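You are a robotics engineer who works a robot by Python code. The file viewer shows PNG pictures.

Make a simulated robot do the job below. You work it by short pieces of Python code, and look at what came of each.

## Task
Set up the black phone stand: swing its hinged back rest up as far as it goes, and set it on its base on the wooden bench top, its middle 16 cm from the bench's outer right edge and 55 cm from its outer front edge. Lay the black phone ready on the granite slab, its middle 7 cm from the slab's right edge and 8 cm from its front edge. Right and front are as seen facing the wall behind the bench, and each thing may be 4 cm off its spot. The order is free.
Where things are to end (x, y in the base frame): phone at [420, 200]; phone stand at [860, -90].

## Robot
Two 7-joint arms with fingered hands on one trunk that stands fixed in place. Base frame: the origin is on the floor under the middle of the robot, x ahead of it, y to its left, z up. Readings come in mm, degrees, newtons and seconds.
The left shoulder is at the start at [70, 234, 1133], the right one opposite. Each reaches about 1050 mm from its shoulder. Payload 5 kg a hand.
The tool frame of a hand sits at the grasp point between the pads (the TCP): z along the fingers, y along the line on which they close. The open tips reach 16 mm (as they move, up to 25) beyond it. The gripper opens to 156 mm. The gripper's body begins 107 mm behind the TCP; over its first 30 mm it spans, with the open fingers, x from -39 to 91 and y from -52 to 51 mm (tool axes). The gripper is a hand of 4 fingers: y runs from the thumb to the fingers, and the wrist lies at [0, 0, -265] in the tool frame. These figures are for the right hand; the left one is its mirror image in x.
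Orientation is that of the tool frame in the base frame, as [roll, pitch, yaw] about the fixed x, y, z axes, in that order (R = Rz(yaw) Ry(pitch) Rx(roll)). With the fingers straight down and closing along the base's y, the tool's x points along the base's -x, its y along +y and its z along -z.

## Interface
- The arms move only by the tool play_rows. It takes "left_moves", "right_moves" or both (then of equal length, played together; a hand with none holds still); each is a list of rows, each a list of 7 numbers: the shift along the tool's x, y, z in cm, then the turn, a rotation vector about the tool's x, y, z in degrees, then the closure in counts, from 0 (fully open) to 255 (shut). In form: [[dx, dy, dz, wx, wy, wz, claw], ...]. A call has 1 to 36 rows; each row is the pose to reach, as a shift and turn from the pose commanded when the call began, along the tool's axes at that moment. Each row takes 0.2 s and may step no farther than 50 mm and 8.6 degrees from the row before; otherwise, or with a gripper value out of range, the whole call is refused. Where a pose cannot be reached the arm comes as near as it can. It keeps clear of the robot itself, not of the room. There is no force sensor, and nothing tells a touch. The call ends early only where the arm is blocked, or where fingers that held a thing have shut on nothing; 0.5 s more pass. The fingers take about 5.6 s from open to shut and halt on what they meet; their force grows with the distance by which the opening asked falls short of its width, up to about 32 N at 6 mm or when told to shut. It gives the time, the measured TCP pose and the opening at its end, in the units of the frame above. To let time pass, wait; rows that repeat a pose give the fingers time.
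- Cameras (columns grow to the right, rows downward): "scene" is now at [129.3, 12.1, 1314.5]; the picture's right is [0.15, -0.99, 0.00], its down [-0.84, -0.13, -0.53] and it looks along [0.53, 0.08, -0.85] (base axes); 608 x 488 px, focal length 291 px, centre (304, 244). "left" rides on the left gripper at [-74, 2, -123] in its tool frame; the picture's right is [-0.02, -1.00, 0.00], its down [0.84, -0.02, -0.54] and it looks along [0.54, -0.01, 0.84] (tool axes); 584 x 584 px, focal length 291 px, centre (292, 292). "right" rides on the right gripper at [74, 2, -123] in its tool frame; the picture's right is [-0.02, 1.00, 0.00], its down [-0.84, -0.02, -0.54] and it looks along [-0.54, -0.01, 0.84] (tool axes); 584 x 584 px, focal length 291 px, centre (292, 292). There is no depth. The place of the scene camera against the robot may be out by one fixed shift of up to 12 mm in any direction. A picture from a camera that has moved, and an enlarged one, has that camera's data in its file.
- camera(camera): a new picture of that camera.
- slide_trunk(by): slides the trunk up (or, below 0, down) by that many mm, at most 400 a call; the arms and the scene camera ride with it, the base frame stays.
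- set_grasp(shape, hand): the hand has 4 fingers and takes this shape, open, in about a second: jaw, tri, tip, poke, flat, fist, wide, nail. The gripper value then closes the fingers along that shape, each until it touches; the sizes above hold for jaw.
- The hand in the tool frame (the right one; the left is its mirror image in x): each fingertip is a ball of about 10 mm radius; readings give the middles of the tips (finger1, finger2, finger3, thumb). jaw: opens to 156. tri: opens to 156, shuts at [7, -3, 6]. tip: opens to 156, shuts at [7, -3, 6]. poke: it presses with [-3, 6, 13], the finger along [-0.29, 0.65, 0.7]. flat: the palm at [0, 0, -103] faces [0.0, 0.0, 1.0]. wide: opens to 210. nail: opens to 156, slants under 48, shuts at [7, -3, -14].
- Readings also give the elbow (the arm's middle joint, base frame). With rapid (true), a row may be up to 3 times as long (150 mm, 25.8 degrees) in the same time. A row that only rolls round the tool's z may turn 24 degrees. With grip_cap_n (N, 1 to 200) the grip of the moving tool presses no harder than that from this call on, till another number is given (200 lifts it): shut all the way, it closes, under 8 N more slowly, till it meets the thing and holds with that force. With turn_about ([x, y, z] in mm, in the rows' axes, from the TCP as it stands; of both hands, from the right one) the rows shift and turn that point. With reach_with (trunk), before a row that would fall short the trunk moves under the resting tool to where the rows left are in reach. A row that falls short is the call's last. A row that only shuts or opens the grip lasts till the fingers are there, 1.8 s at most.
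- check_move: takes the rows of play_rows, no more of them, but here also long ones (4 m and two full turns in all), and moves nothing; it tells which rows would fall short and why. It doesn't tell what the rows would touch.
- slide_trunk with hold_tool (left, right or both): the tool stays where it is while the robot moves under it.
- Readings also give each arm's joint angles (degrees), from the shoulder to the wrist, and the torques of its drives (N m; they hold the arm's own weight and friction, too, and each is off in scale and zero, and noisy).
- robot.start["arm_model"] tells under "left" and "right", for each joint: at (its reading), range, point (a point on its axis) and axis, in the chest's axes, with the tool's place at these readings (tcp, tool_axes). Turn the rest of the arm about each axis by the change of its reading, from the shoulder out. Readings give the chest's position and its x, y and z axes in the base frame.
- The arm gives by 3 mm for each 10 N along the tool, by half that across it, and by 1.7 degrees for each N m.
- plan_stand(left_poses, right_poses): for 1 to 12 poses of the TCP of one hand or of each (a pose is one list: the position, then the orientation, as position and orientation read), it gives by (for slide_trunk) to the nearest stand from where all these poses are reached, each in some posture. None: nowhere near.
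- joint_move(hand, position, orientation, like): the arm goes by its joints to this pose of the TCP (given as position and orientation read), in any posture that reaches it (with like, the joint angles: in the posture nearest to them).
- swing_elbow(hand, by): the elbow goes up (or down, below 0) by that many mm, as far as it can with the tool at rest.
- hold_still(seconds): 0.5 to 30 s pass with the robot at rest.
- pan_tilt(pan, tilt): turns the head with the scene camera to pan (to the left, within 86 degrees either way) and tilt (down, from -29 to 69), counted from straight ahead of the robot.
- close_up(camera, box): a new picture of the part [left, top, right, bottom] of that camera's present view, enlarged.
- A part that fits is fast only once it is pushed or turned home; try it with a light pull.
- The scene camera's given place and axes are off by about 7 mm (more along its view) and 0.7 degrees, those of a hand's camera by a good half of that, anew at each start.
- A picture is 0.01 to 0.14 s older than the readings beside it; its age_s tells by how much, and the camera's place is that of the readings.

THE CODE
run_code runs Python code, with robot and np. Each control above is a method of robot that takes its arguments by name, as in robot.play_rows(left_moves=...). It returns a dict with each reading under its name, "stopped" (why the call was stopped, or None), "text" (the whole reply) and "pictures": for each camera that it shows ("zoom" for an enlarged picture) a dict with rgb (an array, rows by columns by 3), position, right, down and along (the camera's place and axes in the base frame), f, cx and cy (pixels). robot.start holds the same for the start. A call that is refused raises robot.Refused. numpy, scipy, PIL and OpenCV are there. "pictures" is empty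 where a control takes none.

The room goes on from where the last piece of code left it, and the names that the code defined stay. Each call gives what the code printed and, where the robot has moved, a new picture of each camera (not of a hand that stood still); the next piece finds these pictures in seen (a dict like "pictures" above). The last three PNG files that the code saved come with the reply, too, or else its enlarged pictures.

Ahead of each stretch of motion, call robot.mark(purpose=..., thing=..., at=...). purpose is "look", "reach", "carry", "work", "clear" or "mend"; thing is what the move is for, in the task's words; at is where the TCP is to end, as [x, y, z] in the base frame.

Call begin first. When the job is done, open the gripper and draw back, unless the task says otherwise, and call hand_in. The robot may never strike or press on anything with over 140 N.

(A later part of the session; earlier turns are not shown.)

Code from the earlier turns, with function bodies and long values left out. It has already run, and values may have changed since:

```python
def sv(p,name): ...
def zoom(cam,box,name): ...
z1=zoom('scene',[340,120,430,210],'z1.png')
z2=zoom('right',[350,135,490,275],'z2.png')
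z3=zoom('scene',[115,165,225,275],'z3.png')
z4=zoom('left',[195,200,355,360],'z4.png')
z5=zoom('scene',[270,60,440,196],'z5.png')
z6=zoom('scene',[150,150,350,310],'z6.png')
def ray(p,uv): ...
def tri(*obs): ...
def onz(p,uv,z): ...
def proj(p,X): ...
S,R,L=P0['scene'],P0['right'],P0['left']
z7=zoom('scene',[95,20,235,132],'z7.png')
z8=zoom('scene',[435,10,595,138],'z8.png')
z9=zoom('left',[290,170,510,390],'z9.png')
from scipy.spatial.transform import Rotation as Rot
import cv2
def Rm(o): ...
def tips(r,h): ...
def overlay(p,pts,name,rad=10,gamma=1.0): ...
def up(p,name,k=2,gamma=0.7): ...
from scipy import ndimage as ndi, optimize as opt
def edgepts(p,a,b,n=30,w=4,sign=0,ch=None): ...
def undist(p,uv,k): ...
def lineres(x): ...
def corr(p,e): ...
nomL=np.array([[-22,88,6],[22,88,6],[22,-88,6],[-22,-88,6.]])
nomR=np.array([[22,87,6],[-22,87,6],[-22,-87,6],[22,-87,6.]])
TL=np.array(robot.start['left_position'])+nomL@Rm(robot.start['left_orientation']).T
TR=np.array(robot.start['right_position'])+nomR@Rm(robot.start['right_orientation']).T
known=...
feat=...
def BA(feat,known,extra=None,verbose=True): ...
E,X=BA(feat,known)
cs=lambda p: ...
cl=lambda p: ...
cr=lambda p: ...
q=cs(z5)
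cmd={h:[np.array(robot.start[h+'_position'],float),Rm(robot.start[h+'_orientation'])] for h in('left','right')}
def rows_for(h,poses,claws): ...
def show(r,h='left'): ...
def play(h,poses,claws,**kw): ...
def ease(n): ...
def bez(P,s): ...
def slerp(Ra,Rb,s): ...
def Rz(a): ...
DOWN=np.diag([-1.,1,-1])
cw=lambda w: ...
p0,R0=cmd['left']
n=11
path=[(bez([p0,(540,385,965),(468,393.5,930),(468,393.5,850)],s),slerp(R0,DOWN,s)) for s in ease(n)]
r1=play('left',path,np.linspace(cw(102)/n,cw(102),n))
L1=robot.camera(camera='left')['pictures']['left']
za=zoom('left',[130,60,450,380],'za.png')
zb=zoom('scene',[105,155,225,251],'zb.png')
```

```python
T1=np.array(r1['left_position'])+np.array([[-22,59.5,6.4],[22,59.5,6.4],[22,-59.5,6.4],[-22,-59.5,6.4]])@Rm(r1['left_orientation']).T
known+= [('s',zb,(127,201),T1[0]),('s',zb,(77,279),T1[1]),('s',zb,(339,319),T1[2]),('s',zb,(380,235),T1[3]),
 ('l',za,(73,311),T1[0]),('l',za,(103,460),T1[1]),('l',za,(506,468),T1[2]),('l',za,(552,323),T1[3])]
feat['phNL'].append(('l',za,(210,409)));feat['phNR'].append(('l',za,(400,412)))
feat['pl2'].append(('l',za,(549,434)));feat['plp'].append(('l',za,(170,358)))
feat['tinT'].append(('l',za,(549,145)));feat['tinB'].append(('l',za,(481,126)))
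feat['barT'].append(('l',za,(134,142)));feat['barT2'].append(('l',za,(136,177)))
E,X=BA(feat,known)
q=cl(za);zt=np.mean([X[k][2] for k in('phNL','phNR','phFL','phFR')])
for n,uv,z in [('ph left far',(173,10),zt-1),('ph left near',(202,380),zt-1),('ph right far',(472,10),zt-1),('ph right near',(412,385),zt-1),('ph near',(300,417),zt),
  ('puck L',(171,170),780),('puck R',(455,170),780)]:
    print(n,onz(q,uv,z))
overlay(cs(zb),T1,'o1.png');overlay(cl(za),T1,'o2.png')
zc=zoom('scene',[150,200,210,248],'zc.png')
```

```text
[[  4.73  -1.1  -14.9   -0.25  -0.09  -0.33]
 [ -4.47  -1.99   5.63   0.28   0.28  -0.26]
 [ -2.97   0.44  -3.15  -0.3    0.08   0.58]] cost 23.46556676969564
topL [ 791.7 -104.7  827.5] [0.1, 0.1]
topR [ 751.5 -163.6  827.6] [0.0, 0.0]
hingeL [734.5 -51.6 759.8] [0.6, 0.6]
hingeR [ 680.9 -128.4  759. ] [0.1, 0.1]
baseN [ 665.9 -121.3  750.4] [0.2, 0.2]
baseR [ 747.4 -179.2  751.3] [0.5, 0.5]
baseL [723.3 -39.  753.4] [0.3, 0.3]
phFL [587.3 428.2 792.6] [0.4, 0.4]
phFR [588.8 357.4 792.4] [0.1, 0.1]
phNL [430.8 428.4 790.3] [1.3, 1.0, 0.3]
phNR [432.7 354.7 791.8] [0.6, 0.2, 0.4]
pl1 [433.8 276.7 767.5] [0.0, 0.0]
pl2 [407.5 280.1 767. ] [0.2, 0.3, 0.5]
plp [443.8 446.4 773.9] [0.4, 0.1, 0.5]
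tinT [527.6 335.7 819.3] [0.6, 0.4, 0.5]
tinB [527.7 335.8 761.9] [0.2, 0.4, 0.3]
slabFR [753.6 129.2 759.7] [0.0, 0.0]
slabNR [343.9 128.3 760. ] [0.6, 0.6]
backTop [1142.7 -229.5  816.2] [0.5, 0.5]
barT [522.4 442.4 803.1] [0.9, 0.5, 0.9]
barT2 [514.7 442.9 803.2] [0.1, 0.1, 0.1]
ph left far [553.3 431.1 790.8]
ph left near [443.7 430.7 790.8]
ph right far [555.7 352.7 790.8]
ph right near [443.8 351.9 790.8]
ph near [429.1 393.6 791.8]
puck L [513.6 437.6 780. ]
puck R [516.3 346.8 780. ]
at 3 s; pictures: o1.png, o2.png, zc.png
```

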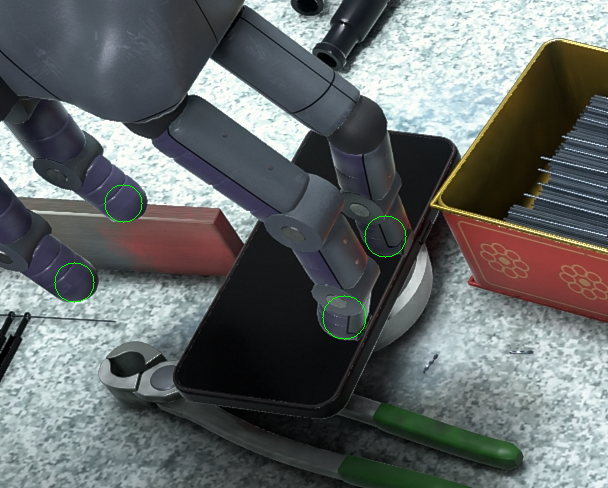

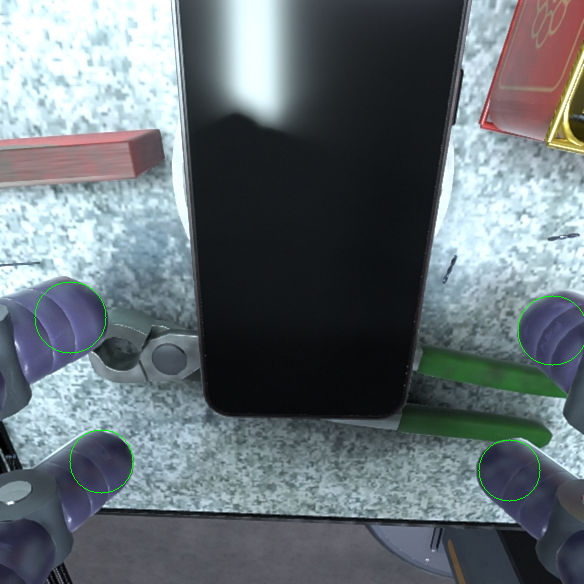

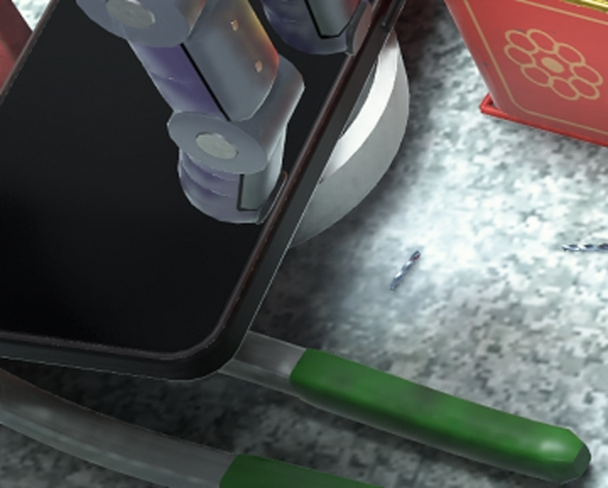

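```python
p0,R0=cmd['left']
g=np.array([468.6,392.3,794.2])
path=[(p0+(g-p0)*s,DOWN) for s in ease(5)]
r=play('left',path,np.linspace(cw(101),cw(94),5))
r2=play('left',[(g,DOWN)],255,grip_cap_n=22)
za2=zoom('left',[100,60,500,460],'za.png')
zb2=zoom('scene',[105,165,225,261],'zb.png')
```

```text
stopped None t 4.2
  position [467.0, 392.7, 793.9]
  orientation [-179.9, -0.1, -179.9]
  gripper_width 94.1
  fingertips [[-21.6, 56.8, 6.1], [22.3, 56.8, 6.2], [22.1, -57.9, 6.2], [-21.5, -56.5, 5.6]]
  joint angles [49.6, 91.0, -59.8, 113.2, -93.4, 80.5, -67.4]
  joint torques [14.65, 10.27, 11.72, 2.13, 1.41, 0.2, -0.28]
  elbow [99.4, 584.2, 1130.4]
  chest [-0.1, 0.0, 1132.8]
stopped None t 5.8
  position [466.8, 392.8, 793.9]
  orientation [-179.9, 0.0, -179.9]
  gripper_width 71.6
  fingertips [[-21.9, 45.7, 5.9], [22.1, 45.8, 5.8], [21.7, -45.4, 6.7], [-21.9, -44.5, 5.3]]
  joint angles [49.6, 91.0, -59.8, 113.2, -93.4, 80.4, -67.4]
  joint torques [14.65, 9.31, 12.1, 1.61, 1.39, 0.34, -0.18]
  elbow [97.9, 586.5, 1133.4]
  chest [-0.2, -0.1, 1132.8]
at 6 s; pictures: scene, left, za.png, zb.png
```

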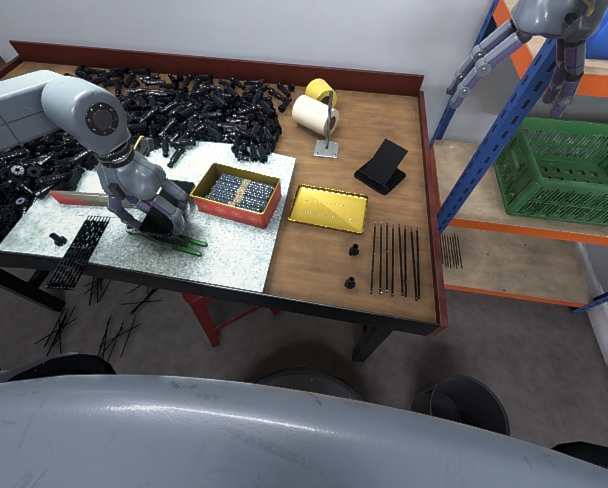

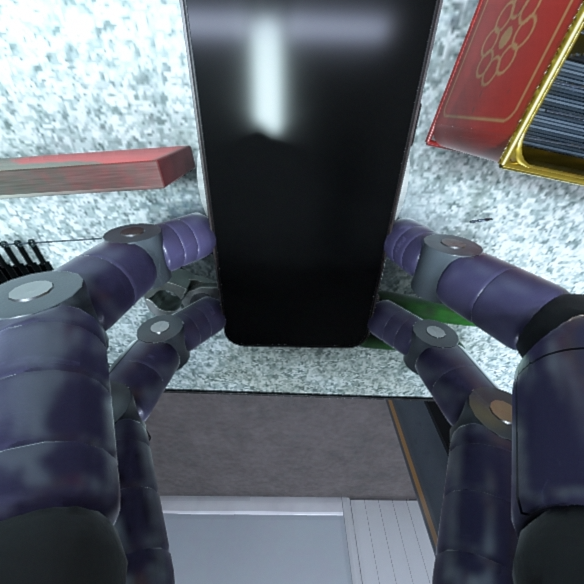

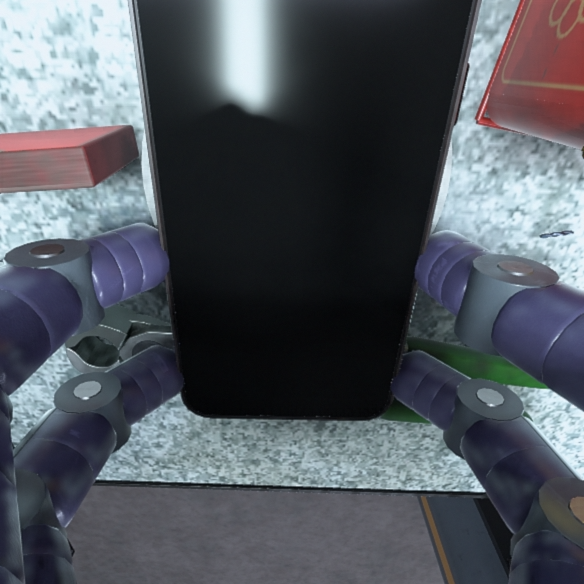

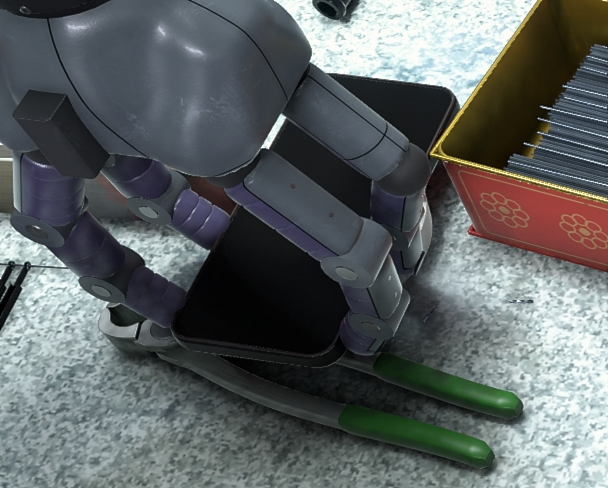

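```python
q=cl(za2)
for z in (788,791,794,797):
    print(z,[onz(q,uv,z)[:2] for uv in [(131,20),(180,385),(475,20),(395,390),(290,421)]])
    print('   ',[onz(cl(za),uv,z)[:2] for uv in [(173,10),(202,380),(472,10),(412,385),(300,417)]])
overlay(q,tips(r2,'left'),'o1.png',gamma=0.6)
```

```text
788 [array([549.3, 434.8]), array([439.6, 433.8]), array([551.8, 353.7]), array([439.5, 352.8]), array([422.5, 391.9])]
    [array([553.6, 431.7]), array([442.2, 431.2]), array([556., 352.]), array([442.3, 351.1]), array([426.7, 393.5])]
791 [array([549.1, 433.9]), array([442., 433.]), array([551.5, 354.8]), array([442., 354.]), array([425.4, 392. ])]
    [array([553.3, 431.1]), array([443.8, 430.7]), array([555.7, 352.7]), array([443.9, 351.9]), array([428.6, 393.6])]
794 [array([548.9, 433.1]), array([444.5, 432.2]), array([551.3, 355.9]), array([444.4, 355.1]), array([428.2, 392.2])]
    [array([553.1, 430.6]), array([445.4, 430.2]), array([555.4, 353.5]), array([445.5, 352.7]), array([430.4, 393.7])]
797 [array([548.7, 432.2]), array([446.9, 431.4]), array([551., 357.]), array([446.9, 356.2]), array([431.1, 392.4])]
    [array([552.8, 430. ]), array([447.1, 429.6]), array([555.1, 354.3]), array([447.1, 353.5]), array([432.3, 393.7])]
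at 6 s; pictures: o1.png
```

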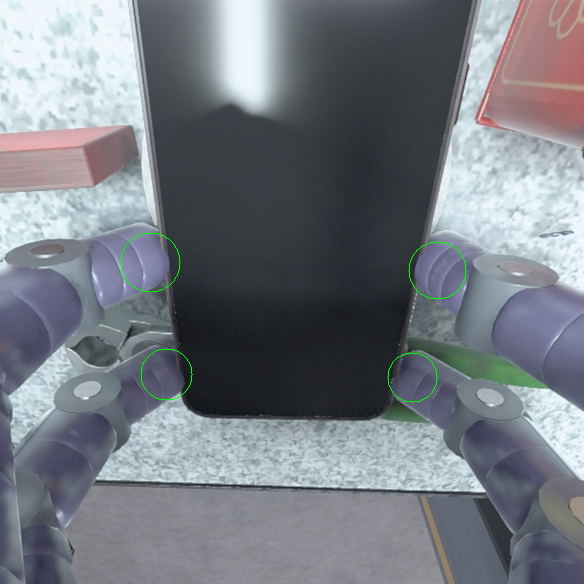

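```python
robot.mark(purpose='carry',thing='black phone',at=[376,208,777])
p0,R0=cmd['left']
path=[(bez([p0,p0+[0,0,30],p0+[-3,-2,45],p0+[-25,-12,48]],s),DOWN) for s in ease(6)]
r3=play('left',path,255)
za3=zoom('left',[100,60,500,460],'za.png')
zb3=zoom('scene',[95,155,225,259],'zb.png')
```

```text
stopped None t 7.3
  position [442.7, 380.9, 842.8]
  orientation [-179.9, -0.1, -179.9]
  gripper_width 71.6
  fingertips [[-21.9, 45.7, 5.9], [22.1, 45.8, 5.8], [21.7, -45.4, 6.7], [-21.9, -44.5, 5.3]]
  joint angles [51.6, 95.9, -56.8, 119.1, -89.2, 83.9, -65.7]
  joint torques [14.29, 9.85, 12.41, 0.54, 1.47, 0.29, -0.28]
  elbow [71.5, 588.6, 1156.1]
  chest [-0.1, 0.0, 1132.8]
at 7 s; pictures: scene, left, za.png, zb.png
```

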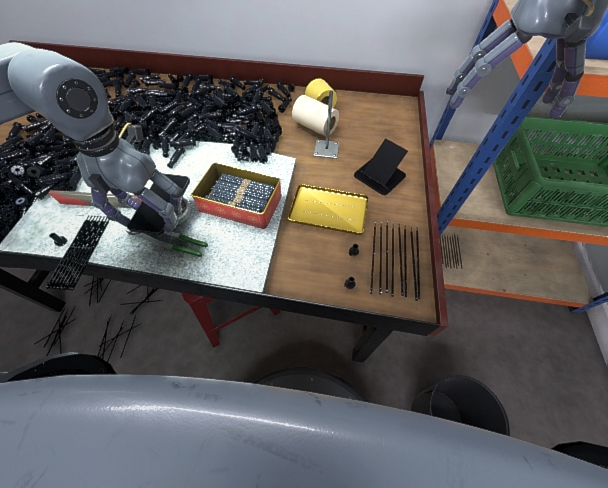

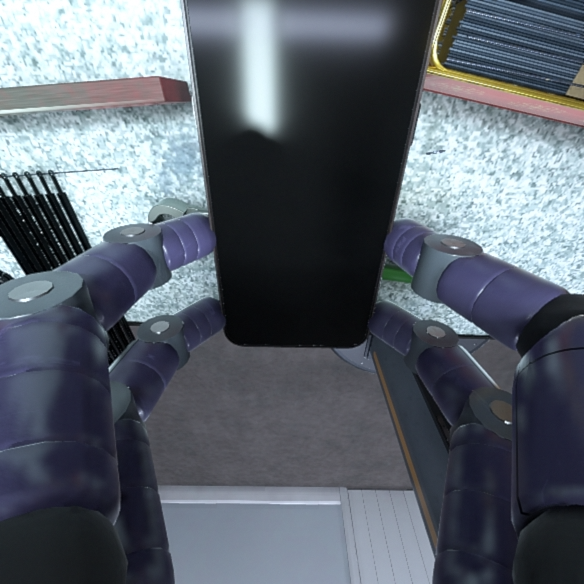

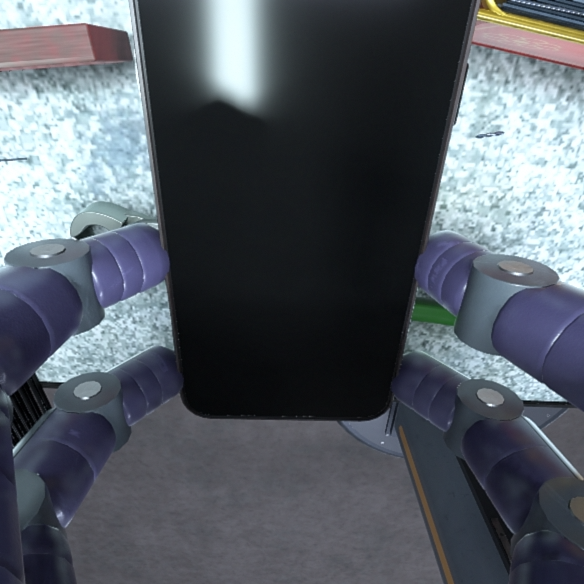

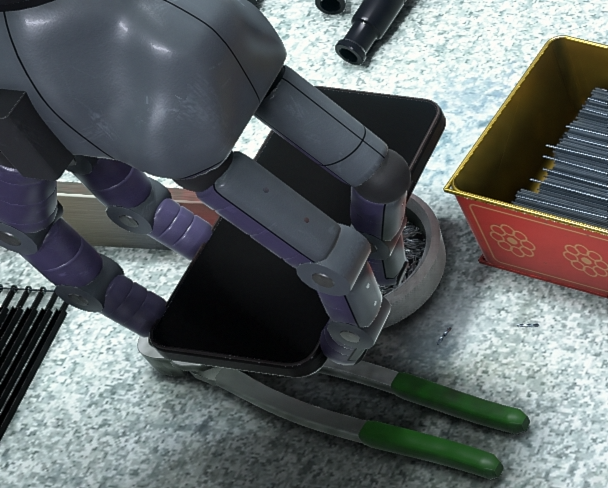

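```python
def Ry(a): return Rot.from_euler('y',a,degrees=True).as_matrix()
p0,R0=cmd['left']
Rp=Rz(-4.5)@Ry(2.5)@DOWN
pre=np.array([375.,206.5,797.])
path=[(bez([p0,(385,345,850),(360,208,862),(366,207,830),pre],s),slerp(R0,Rp,s)) for s in ease(12)]
for p,Rr in path: print(p.round(0), 'far corners',(p+Rr@[-124,30,12.5]).round(0),(p+Rr@[-124,-30,12.5]).round(0))
print(robot.check_move(left_moves=rows_for('left',path,255))['text'])
r4=play('left',path,255)
zb4=zoom('scene',[165,175,315,295],'zb.png')
```

```text
[439. 377. 843.] far corners [563. 407. 830.] [563. 347. 830.]
[427. 367. 845.] far corners [551. 396. 832.] [551. 336. 832.]
[412. 347. 847.] far corners [536. 375. 834.] [535. 315. 834.]
[396. 318. 849.] far corners [521. 345. 835.] [519. 285. 835.]
[383. 284. 849.] far corners [508. 310. 835.] [506. 250. 835.]
[374. 253. 846.] far corners [499. 278. 831.] [496. 218. 830.]
[369. 229. 838.] far corners [494. 253. 823.] [491. 193. 823.]
[369. 215. 828.] far corners [494. 238. 812.] [490. 178. 812.]
[370. 209. 817.] far corners [495. 230. 800.] [491. 171. 800.]
[372. 207. 807.] far corners [498. 228. 789.] [493. 168. 789.]
[374. 207. 800.] far corners [500. 227. 782.] [495. 167. 782.]
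[375. 206. 797.] far corners [500. 227. 779.] [496. 167. 779.]
every row is in reach
left fingertips at the last pose, as now bent (base frame): [[399.0, 251.0, 790.0], [355.0, 255.0, 792.0], [348.0, 164.0, 792.0], [392.0, 161.0, 790.0]]
stopped None t 10.0
  position [372.9, 205.7, 797.3]
  orientation [179.9, -2.4, 175.5]
  gripper_width 71.6
  fingertips [[-21.9, 45.7, 5.9], [22.1, 45.8, 5.8], [21.7, -45.4, 6.7], [-21.9, -44.5, 5.3]]
  joint angles [51.8, 76.6, -62.4, 132.7, -101.0, 90.0, -40.4]
  joint torques [15.15, 5.61, 10.0, 4.28, 1.45, 0.2, -0.24]
  elbow [167.2, 570.0, 1076.9]
  chest [0.8, 0.2, 1134.0]
at 10 s; pictures: scene, left, zb.png
```

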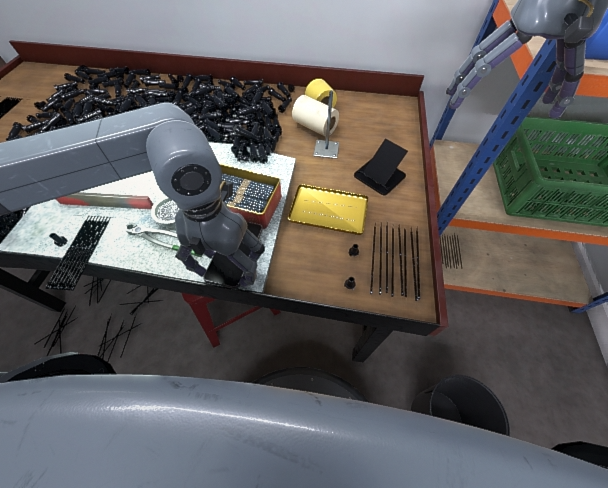

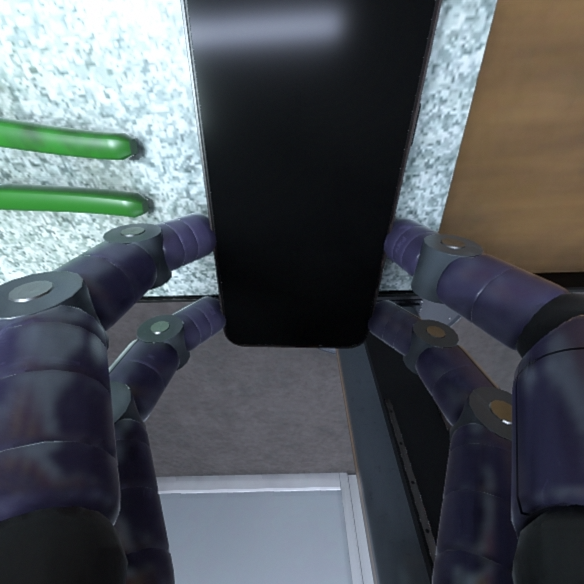

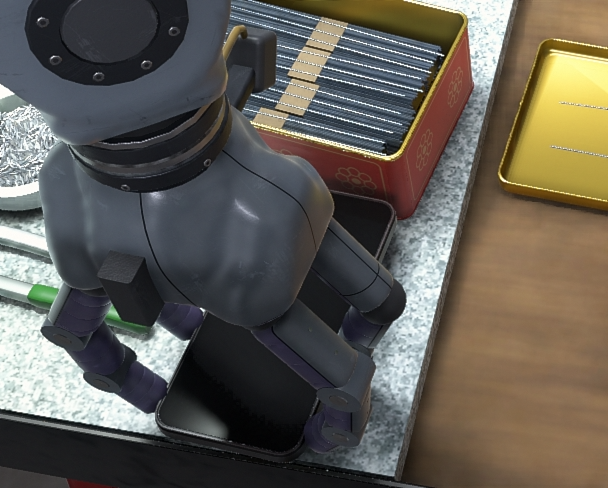

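```python
q=cs(zb4)
print('far edge',onz(q,(345,193),790),onz(q,(385,199),790),'right edge',onz(q,(393,215),790))
print('tin foot',onz(q,(402,218),761),'tin lip',onz(q,(388,161),819),onz(q,(270,131),819))
L4=seen['left']
def sweep(pa,pb,xr,yr,zs,step=0.5):
    out=[]
    ga=np.asarray(pa['rgb']).astype(np.float32).mean(2);gb=np.asarray(pb['rgb']).astype(np.float32).mean(2)
    xs,ys=np.meshgrid(np.arange(*xr,step),np.arange(*yr,step))
    for z in zs:
        W=np.stack([xs,ys,np.full_like(xs,z)],-1);ims=[]
        for p,g_ in((pa,ga),(pb,gb)):
            v=W-p['position'];a=v@p['along']
            u=p['cx']+p['f']*(v@p['right'])/a-.5;w=p['cy']+p['f']*(v@p['down'])/a-.5
            im=cv2.remap(g_,u.astype(np.float32),w.astype(np.float32),cv2.INTER_LINEAR)
            ims.append(cv2.GaussianBlur(im,(0,0),1.5)-cv2.GaussianBlur(im,(0,0),8))
        m=12;res=cv2.matchTemplate(ims[0],ims[1][m:-m,m:-m],cv2.TM_CCOEFF_NORMED)
        _,mx,_,loc=cv2.minMaxLoc(res);out.append((z,round(mx,2),(loc[0]-m)*step,(loc[1]-m)*step))
    return out
print(sweep(cl(L1),cl(L4),(452,490),(255,320),range(754,769,2)))
print('plier tip',tri((cl(L4),(147,205)),(cl(za),(549,434))))
print('slab edge',[onz(cl(L4),uv,760) for uv in [(496,2),(444,220),(160,296),(400,290)]])
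```

```text
far edge [494.6 189.5 790. ] [494.1 166.2 790. ] right edge [484.1 159.2 790. ]
tin foot [502.3 161.7 761. ] tin lip [499.3 162.  819. ] [509.4 231.5 819. ]
[(754, 0.29, -3.5, 0.5), (756, 0.29, -2.5, 3.0), (758, 0.31, -2.0, -5.5), (760, 0.32, -1.0, -3.5), (762, 0.31, -0.5, -2.0), (764, 0.3, 0.5, 0.5), (766, 0.29, 1.5, 3.5), (768, 0.28, 2.0, -2.0)]
plier tip (array([407.9, 280.3, 768.1]), [0.4, 0.4])
slab edge [array([474.1, 129.2, 760. ]), array([389.3, 127.2, 760. ]), array([346.8, 295.9, 760. ]), array([344.1, 143.4, 760. ])]
at 10 s; pictures: none, as the robot has not moved
```

```python
p0,R0=cmd['left']
g=np.array([378.5,206,778.8])
r=play('left',[(p0+(g-p0)*s,Rp) for s in ease(4)],255)
robot.mark(purpose='clear',thing='black phone',at=[378,206,830])
r5=play('left',[(g,Rp)],cw(90))
zb5=zoom('scene',[165,175,315,295],'zb.png')
```

```text
stopped None t 11.1
  position [378.5, 205.2, 778.0]
  orientation [179.9, -2.4, 175.6]
  gripper_width 71.6
  fingertips [[-21.9, 45.7, 5.9], [22.1, 45.8, 5.8], [21.7, -45.4, 6.7], [-21.9, -44.5, 5.3]]
  joint angles [50.4, 75.8, -63.5, 131.5, -103.1, 88.5, -40.7]
  joint torques [15.8, 5.5, 9.85, 4.81, 1.37, 0.23, -0.19]
  elbow [166.3, 568.5, 1071.2]
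  chest [0.6, 0.2, 1134.0]
stopped None t 12.3
  position [378.9, 205.0, 777.8]
  orientation [179.9, -2.2, 175.6]
  gripper_width 89.7
  fingertips [[-21.9, 55.2, 5.9], [22.0, 55.0, 6.5], [22.0, -54.3, 6.5], [-21.8, -55.4, 6.4]]
  joint angles [50.4, 75.9, -63.5, 131.5, -103.2, 88.4, -40.7]
  joint torques [14.1, 5.71, 9.16, 4.21, 1.42, 0.32, -0.25]
  elbow [168.6, 569.4, 1073.8]
  chest [0.6, 0.1, 1134.0]
at 12 s; pictures: scene, left, zb.png
```

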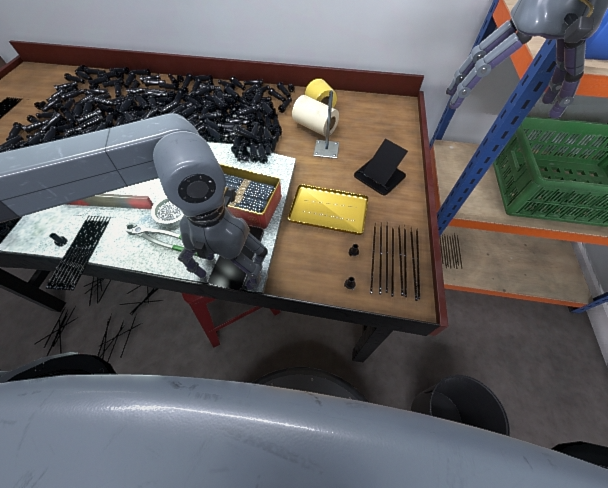

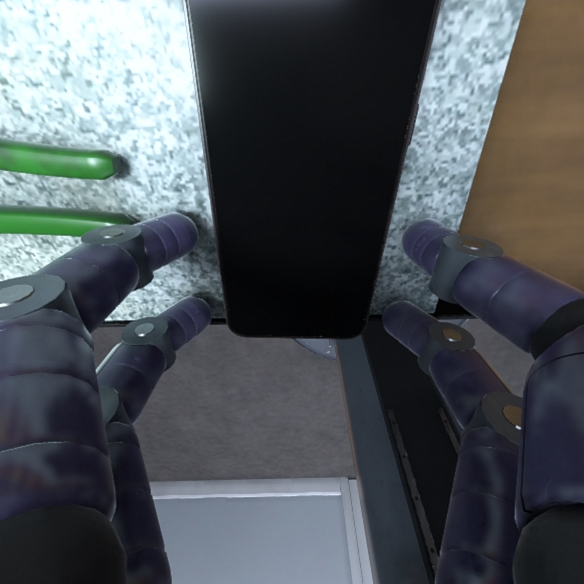

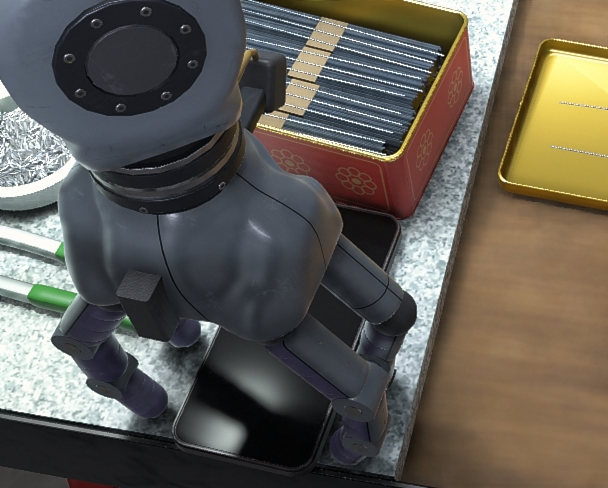

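```python
hm=(X['hingeL']+X['hingeR'])/2-[0,0,4]; tm=(X['topL']+X['topR'])/2
yaw=-34.6
bdir=Rz(yaw)@[1,0,0];adir=Rz(yaw)@[0,1,0]
print(hm,tm,(tm-hm)@bdir,(tm-hm)@adir,tm[2]-hm[2])
th0=42.5
def udir(th): return bdir*np.cos(np.radians(th))+np.array([0,0,1])*np.sin(np.radians(th))
def Rt(th,yw=None): return Rz(yaw if yw is None else yw)@Ry(-th)@DOWN
def gpose(th): return hm+66*udir(th)-6*Rt(th)[:,2],Rt(th)
gp,Rg=gpose(th0);pre=gp-65*Rg[:,2];print(gp,pre)
p0,R0=cmd['left']
n=15;ss=ease(n)
path=[(bez([p0,p0+[0,0,110],p0+[20,-20,140],pre-90*Rg[:,2],pre],s),slerp(R0,Rg,np.clip((s-.06)/.94,0,1))) for s in ss]
for p,Rr in path: print(p.round(0))
for top in (65,80,95):
    sw=[gpose(t) for t in np.linspace(th0,top,6)]
    far=[(sw[-1][0]+[60,8,25],sw[-1][1]),(sw[-1][0]+[125,18,0],sw[-1][1])]
    print(top,robot.check_move(left_moves=rows_for('left',path+sw+far,cw(95)))['text'])
```

```text
[707.74756532 -89.96274074 755.43950222] [ 771.59359271 -134.19433309  827.5594588 ] 77.67062018290433 -0.1540650011757978 72.11995657483112
[ 744.46501421 -115.29241208  804.45211995] [708.31832766 -90.3564833  852.37514684]
[379. 206. 784.]
[379. 206. 799.]
[381. 204. 820.]
[386. 199. 842.]
[399. 187. 864.]
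[421. 166. 882.]
[455. 134. 894.]
[500.  93. 901.]
[550.  47. 902.]
[600.   2. 897.]
[644. -37. 887.]
[676. -64. 876.]
[696. -81. 864.]
[706. -88. 856.]
[708. -90. 852.]
65 every row is in reach
left fingertips at the last pose, as now bent (base frame): [[893.0, -48.0, 835.0], [877.0, -37.0, 795.0], [815.0, -127.0, 795.0], [830.0, -139.0, 835.0]]
80 every row is in reach
left fingertips at the last pose, as now bent (base frame): [[875.0, -36.0, 842.0], [868.0, -31.0, 798.0], [806.0, -121.0, 798.0], [812.0, -126.0, 842.0]]
95 every row is in reach
left fingertips at the last pose, as now bent (base frame): [[856.0, -23.0, 843.0], [859.0, -25.0, 799.0], [797.0, -114.0, 799.0], [793.0, -113.0, 843.0]]
at 12 s; pictures: scene
```

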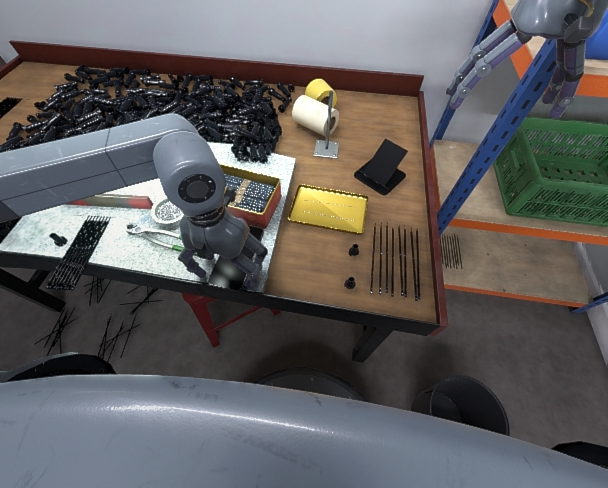

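```python
def arcpath(P,n):
    t=np.linspace(0,1,400);pts=np.array([bez(P,s) for s in t]);d=np.r_[0,np.cumsum(np.linalg.norm(np.diff(pts,axis=0),axis=1))]
    return [bez(P,np.interp(s*d[-1],d,t)) for s in ease(n)]
n=19;ss=ease(n)
pts=arcpath([p0,p0+[0,0,110],p0+[20,-20,140],pre-90*Rg[:,2],pre],n)
path=[(p,slerp(R0,Rg,np.clip((s-.06)/.9,0,1))) for p,s in zip(pts,ss)]
print(np.linalg.norm(np.diff(np.array([p0]+pts),axis=0),axis=1).max())
robot.mark(purpose='reach',thing='phone stand back rest',at=[float(a) for a in gp.round()])
r6=play('left',path,[cw(90)]*5+list(np.linspace(cw(90),cw(98),n-5)))
L6=robot.camera(camera='left')['pictures']['left']
def zoomg(cam,box,name,gamma=0.5):
    p=zoom(cam,box,name);up(p,name,1,gamma);return p
zl6=zoomg('left',[170,130,430,390],'zl.png')
zr6=zoomg('right',[350,135,490,275],'zr.png')
zs6=zoomg('scene',[335,125,425,197],'zs.png')
```

```text
41.360677752566694
stopped None t 16.7
  position [707.0, -90.6, 852.3]
  orientation [179.8, 42.4, 145.4]
  gripper_width 95.9
  fingertips [[-22.1, 58.4, 5.5], [21.8, 58.8, 5.8], [21.6, -58.1, 5.5], [-22.3, -57.7, 6.1]]
  joint angles [63.4, 30.1, -66.2, 94.4, -129.9, 61.7, -64.2]
  joint torques [27.44, -2.4, 12.89, 6.72, 0.91, -0.84, -0.25]
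  elbow [362.5, 384.5, 1002.6]
  chest [0.7, -0.1, 1133.8]
at 17 s; pictures: scene, left, zl.png, zr.png, zs.png
```

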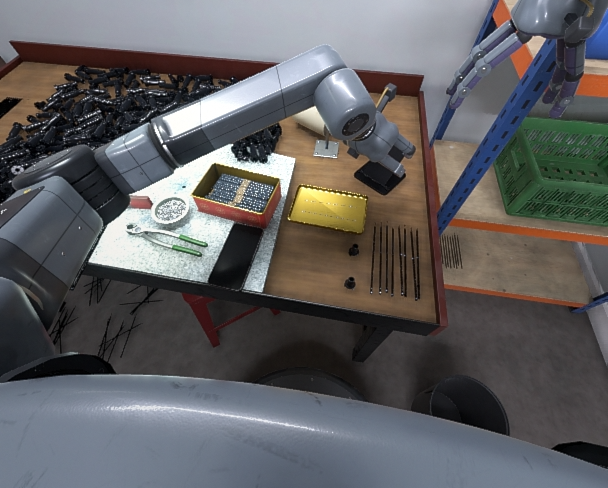

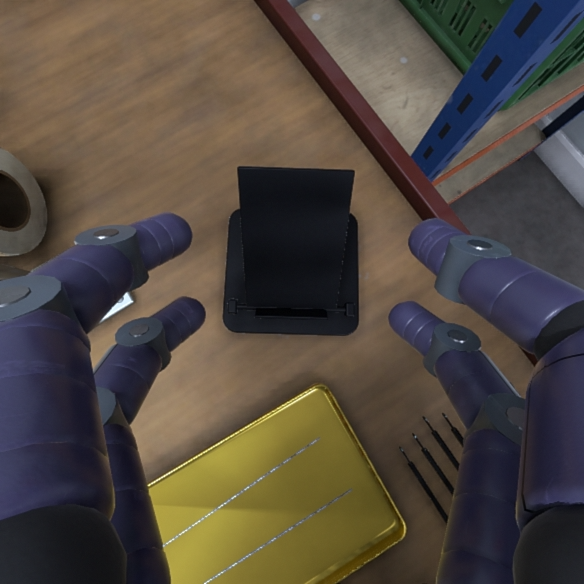

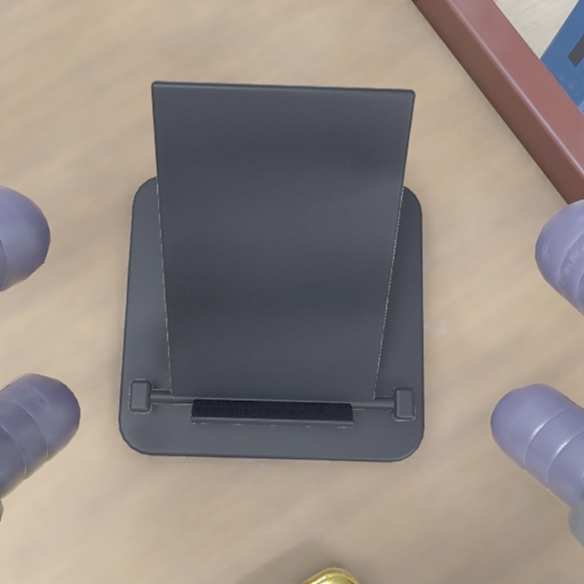

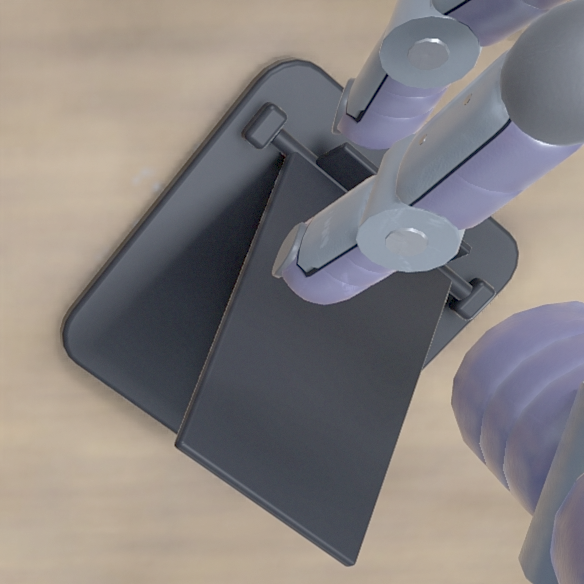

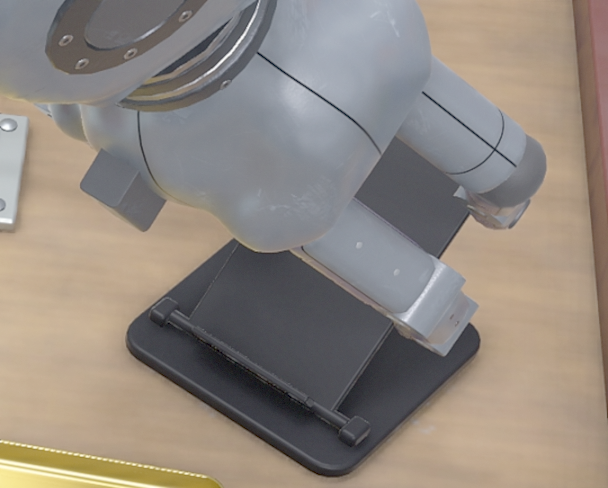

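```python
zl6a=zoomg('left',[215,270,365,345],'zla.png',0.4)
zr6a=zoomg('right',[380,205,450,275],'zra.png',0.4)
zs6a=zoomg('scene',[352,160,402,200],'zsa.png',0.4)
```

```text
at 17 s; pictures: zla.png, zra.png, zsa.png
```

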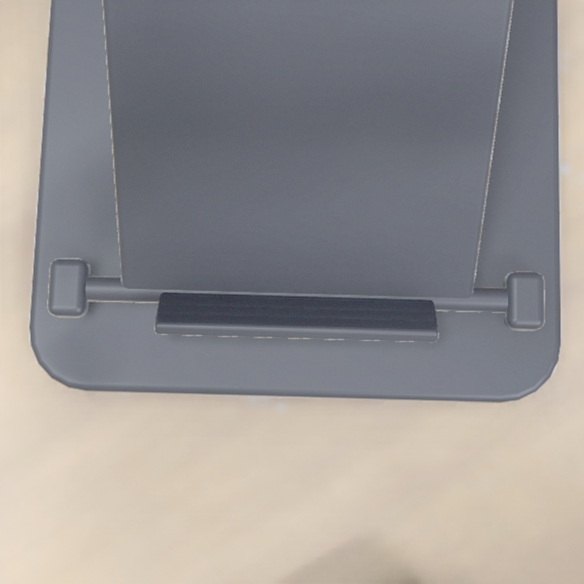

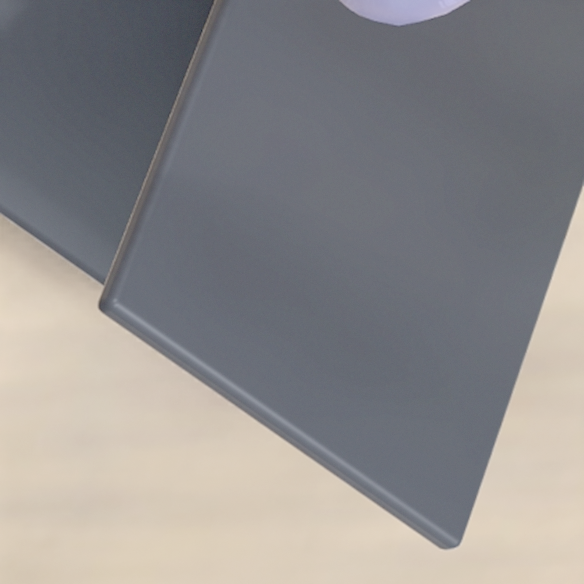

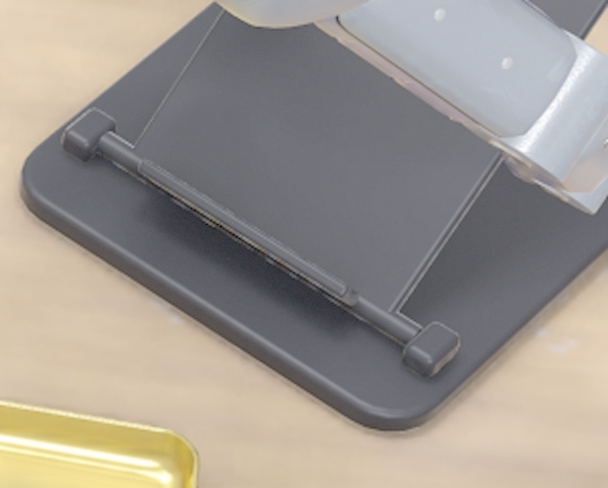

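```python
feat['topL']=[('s',z1,(305,99)),('r',zr6a,(456,542)),('l',zl6,(154,85))]
feat['topR']=[('s',z1,(429,166)),('r',zr6a,(108,302)),('l',zl6,(413,93))]
feat['hingeL']=[('s',zs6a,(87,126)),('r',zr6,(476,298)),('l',zl6a,(68,286))]
feat['hingeR']=[('s',zs6a,(434,340)),('r',zr6,(265,123)),('l',zl6a,(526,300))]
feat['lipL']=[('s',zs6a,(143,162)),('r',zr6,(468,251)),('l',zl6a,(158,329))]
feat['lipR']=[('s',zs6a,(348,292)),('r',zr6,(346,145)),('l',zl6a,(436,336))]
E,X=BA(feat,known)
hm=(X['hingeL']+X['hingeR'])/2; tm=(X['topL']+X['topR'])/2
for a,b in(('topL','topR'),('hingeL','hingeR'),('lipL','lipR')):
    d=X[a]-X[b];print(a,np.degrees(np.arctan2(-d[0],d[1])),np.linalg.norm(d))
def onplane(p,uv,pt,nrm):
    o,d=ray(p,uv);return o+d*((pt-o)@nrm)/(d@nrm)
def loc(P): return np.array([(P-hm)@bdir,(P-hm)@adir,P[2]]).round(1)
print('top',loc(tm),'lip',loc((X['lipL']+X['lipR'])/2))
# pin axis, taken to lie under the block centres
print('pin',loc(onplane(cs(zs6a),(400,328),hm,bdir)),loc(onplane(cs(zs6a),(120,153),hm,bdir)),loc(onz(cl(zl6a),(105,288),757)),loc(onz(cl(zl6a),(490,299),757)))
for z in (750,753):
  print('base',[loc(onz(cl(zl6),uv,z)) for uv in [(270,457),(120,400),(424,400),(133,210),(422,215),(155,178),(406,187)]])
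  print('base r',[loc(onz(cr(zr6),uv,z)) for uv in [(120,398),(160,200),(400,145)]])
print('spot',tri((cl(zl6),(441,328)),(cr(zr6),(142,178)),(cs(zs6a),(565,347))))
```

```text
[[  4.46   1.11 -12.03   0.03  -0.12  -0.35]
 [ -3.84  -2.88   5.33   0.26   0.23  -0.27]
 [ -3.32   0.1   -3.24  -0.55   0.27   0.62]] cost 31.909842235731443
topL [ 792.7 -103.3  826.9] [0.4, 0.1, 0.5]
topR [ 752.9 -161.3  826.7] [0.6, 0.4, 0.5]
hingeL [736.4 -49.9 759.3] [0.3, 0.3, 0.1]
hingeR [ 682.9 -127.2  759. ] [0.6, 0.8, 0.6]
baseN [ 667.3 -120.   750.3] [0.1, 0.1]
baseR [ 749.1 -177.9  751.2] [0.4, 0.4]
baseL [724.6 -37.7 753.8] [0.2, 0.2]
phFL [588.2 427.9 792.9] [0.6, 0.6]
phFR [589.6 357.3 792.7] [0.3, 0.3]
phNL [431.7 428.  790.3] [1.3, 1.1, 0.2]
phNR [433.6 354.4 791.9] [0.5, 0.2, 0.3]
pl1 [434.8 276.5 767.7] [0.1, 0.1]
pl2 [408.5 280.  767.1] [0.3, 0.3, 0.5]
plp [444.8 446.  774. ] [0.4, 0.2, 0.6]
tinT [528.5 335.4 819.4] [0.4, 0.4, 0.5]
tinB [528.7 335.6 762.2] [0.1, 0.3, 0.3]
slabFR [754.2 129.9 760.8] [0.1, 0.1]
slabNR [345.1 128.4 760.3] [0.7, 0.7]
backTop [1145.1 -228.2  817.3] [0.1, 0.1]
barT [523.3 442.  803.2] [1.0, 0.5, 1.0]
barT2 [515.5 442.6 803.2] [0.2, 0.1, 0.3]
lipL [718.6 -61.5 767.3] [0.2, 0.5, 0.6]
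lipR [ 687.2 -106.2  766.9] [0.9, 0.4, 0.6]
topL -34.475266637279645 70.30681010552495
hingeL -34.69799563549183 94.01461861267335
lipL -35.12941604441472 54.66527155681401
top [ 7.690e+01 -2.000e-01  8.268e+02] lip [ -8.2   0.  767.1]
pin [ -0.  -38.8 757.3] [  0.   37.6 757.7] [2.00e-01 3.98e+01 7.57e+02] [ 1.00e-01 -3.94e+01  7.57e+02]
base [array([-1.99e+01,  6.00e-01,  7.50e+02]), array([ -0.8,  56. , 750. ]), array([  2.3, -55.5, 750. ]), array([ 72.7,  55.7, 750. ]), array([ 74.3, -55.8, 750. ]), array([ 86.,  48., 750.]), array([ 85.6, -49.7, 750. ])]
base r [array([ 87.9, -21.4, 750. ]), array([ 32.6, -55. , 750. ]), array([-19. ,  -4.8, 750. ])]
base [array([-2.00e+01,  6.00e-01,  7.53e+02]), array([ -1. ,  55.3, 753. ]), array([  1.9, -54.8, 753. ]), array([ 71.5,  55. , 753. ]), array([ 73., -55., 753.]), array([ 84.6,  47.4, 753. ]), array([ 84.2, -49. , 753. ])]
base r [array([ 87.4, -22.8, 753. ]), array([ 32.6, -56.2, 753. ]), array([-18.6,  -6.4, 753. ])]
spot (array([ 698.9, -158.2,  746.4]), [0.3, 0.6, 0.7])
at 17 s; pictures: none, as the robot has not moved
```

```python
hm=np.array([hm[0],hm[1],756.]);th0=42.1
off=np.array([1.0,0.3,0.1])
def gpose(th,d=(0,0,0)): return hm+off+np.array(d)+66*udir(th)-6*Rt(th)[:,2],Rt(th)
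gp,Rg=gpose(th0)
p0,R0=cmd['left']
path=[(p0+(gp-p0)*s,slerp(R0,Rg,s)) for s in ease(6)]
r7=play('left',path,np.linspace(cw(97),cw(86),6))
zl7=zoomg('left',[140,130,460,450],'zl.png')
zr7=zoomg('right',[350,135,500,285],'zr.png')
nrm=Rg[:,2]
print([( round((t-hm)@udir(th0),1), round((t-hm)@adir,1), round((t-hm)@nrm,1)) for t in tips(r7,'left')])
```

```text
stopped None t 18.2
  position [746.6, -113.8, 804.2]
  orientation [179.8, 41.9, 145.1]
  gripper_width 85.8
  fingertips [[-22.8, 51.1, 6.7], [21.4, 52.7, 6.6], [22.3, -53.7, 5.8], [-21.5, -53.3, 6.2]]
  joint angles [62.4, 23.4, -68.1, 82.3, -130.8, 56.0, -68.5]
  joint torques [29.26, -3.18, 12.12, 7.63, 0.91, -0.87, -0.18]
  elbow [372.8, 345.0, 992.4]
  chest [0.7, -0.1, 1133.8]
[(np.float64(88.5), np.float64(51.2), np.float64(1.0)), (np.float64(44.3), np.float64(53.0), np.float64(0.8)), (np.float64(43.0), np.float64(-53.4), np.float64(-0.0)), (np.float64(86.8), np.float64(-53.2), np.float64(0.5))]
at 18 s; pictures: scene, left, zl.png, zr.png
```

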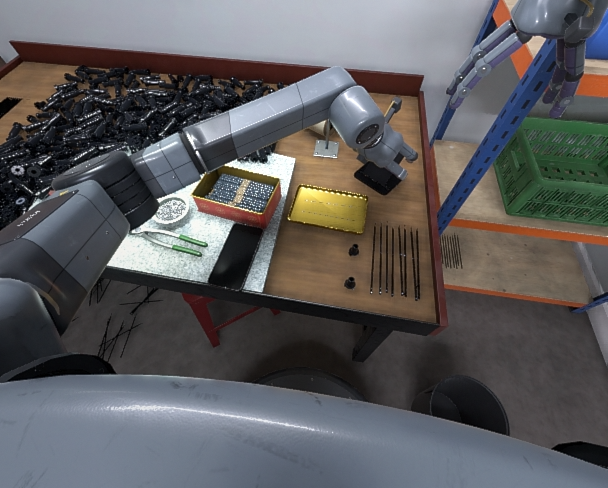

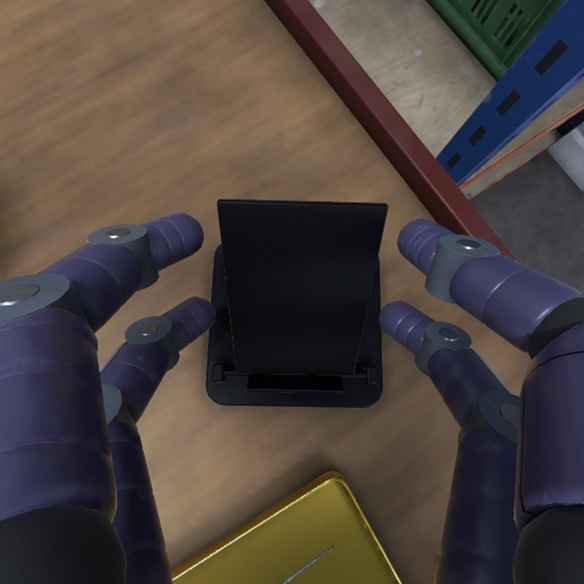

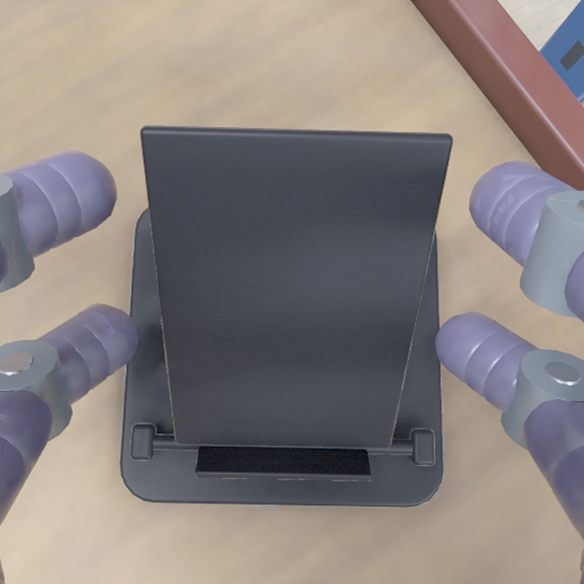

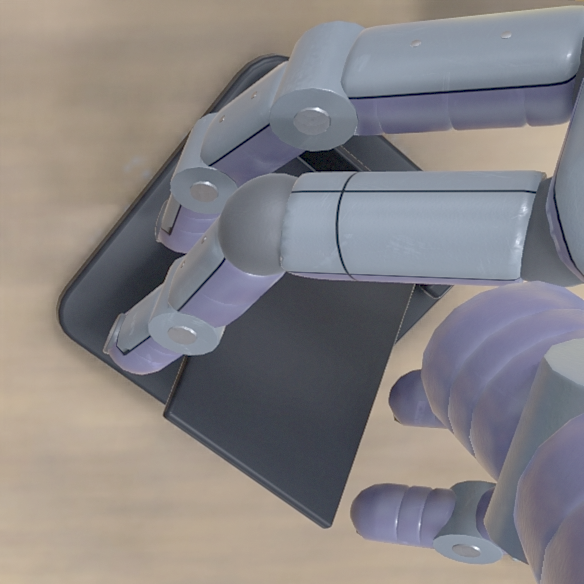

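```python
def pl(P,th=None):
    th=th0 if th is None else th
    return np.array([(P-hm)@udir(th),(P-hm)@adir,(P-hm)@Rt(th)[:,2]]).round(1)
ds=[]
for n,a,b in [('tip UL',(73,196),(380,513)),('tip UR',(514,205),(138,345)),('tip LL',(106,337),(416,398)),('topL',(144,132),(329,524)),('topR',(450,140),(167,415))]:
    P,e=tri((cl(zl7),a),(cr(zr7),b));print(n,pl(P),e);ds.append(pl(P)[2])
d=np.mean(ds[:3])-np.mean(ds[3:]);print(d)
if -0.5<d<4.5:
    r8=play('left',[(gp,Rg)],255,grip_cap_n=25)
    zl8=zoomg('left',[140,130,460,450],'zl.png')
    zr8=zoomg('right',[350,135,500,285],'zr.png')
    zs8=zoomg('scene',[345,150,415,206],'zs.png')
```

```text
tip UL [87.1 55.7  2.2] [0.9, 0.9]
tip UR [ 89.2 -53.   -0.3] [1.3, 1.3]
tip LL [46.  52.3 -1.2] [0.7, 0.7]
topL [103.3  35.7   0.4] [0.2, 0.2]
topR [103.5 -34.7   0.5] [0.4, 0.4]
-0.21666666666666662
stopped None t 19.5
  position [746.4, -113.6, 804.3]
  orientation [179.8, 42.1, 145.1]
  gripper_width 66.1
  fingertips [[-23.2, 42.2, 5.7], [21.7, 41.8, 6.8], [22.3, -41.5, 5.6], [-22.1, -42.1, 6.2]]
  joint angles [62.4, 23.5, -68.1, 82.5, -131.0, 56.0, -68.4]
  joint torques [30.0, -3.84, 12.05, 7.49, 0.88, -0.73, -0.13]
  elbow [373.5, 347.1, 989.4]
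  chest [0.7, -0.1, 1133.8]
at 20 s; pictures: scene, left, zl.png, zr.png, zs.png
```

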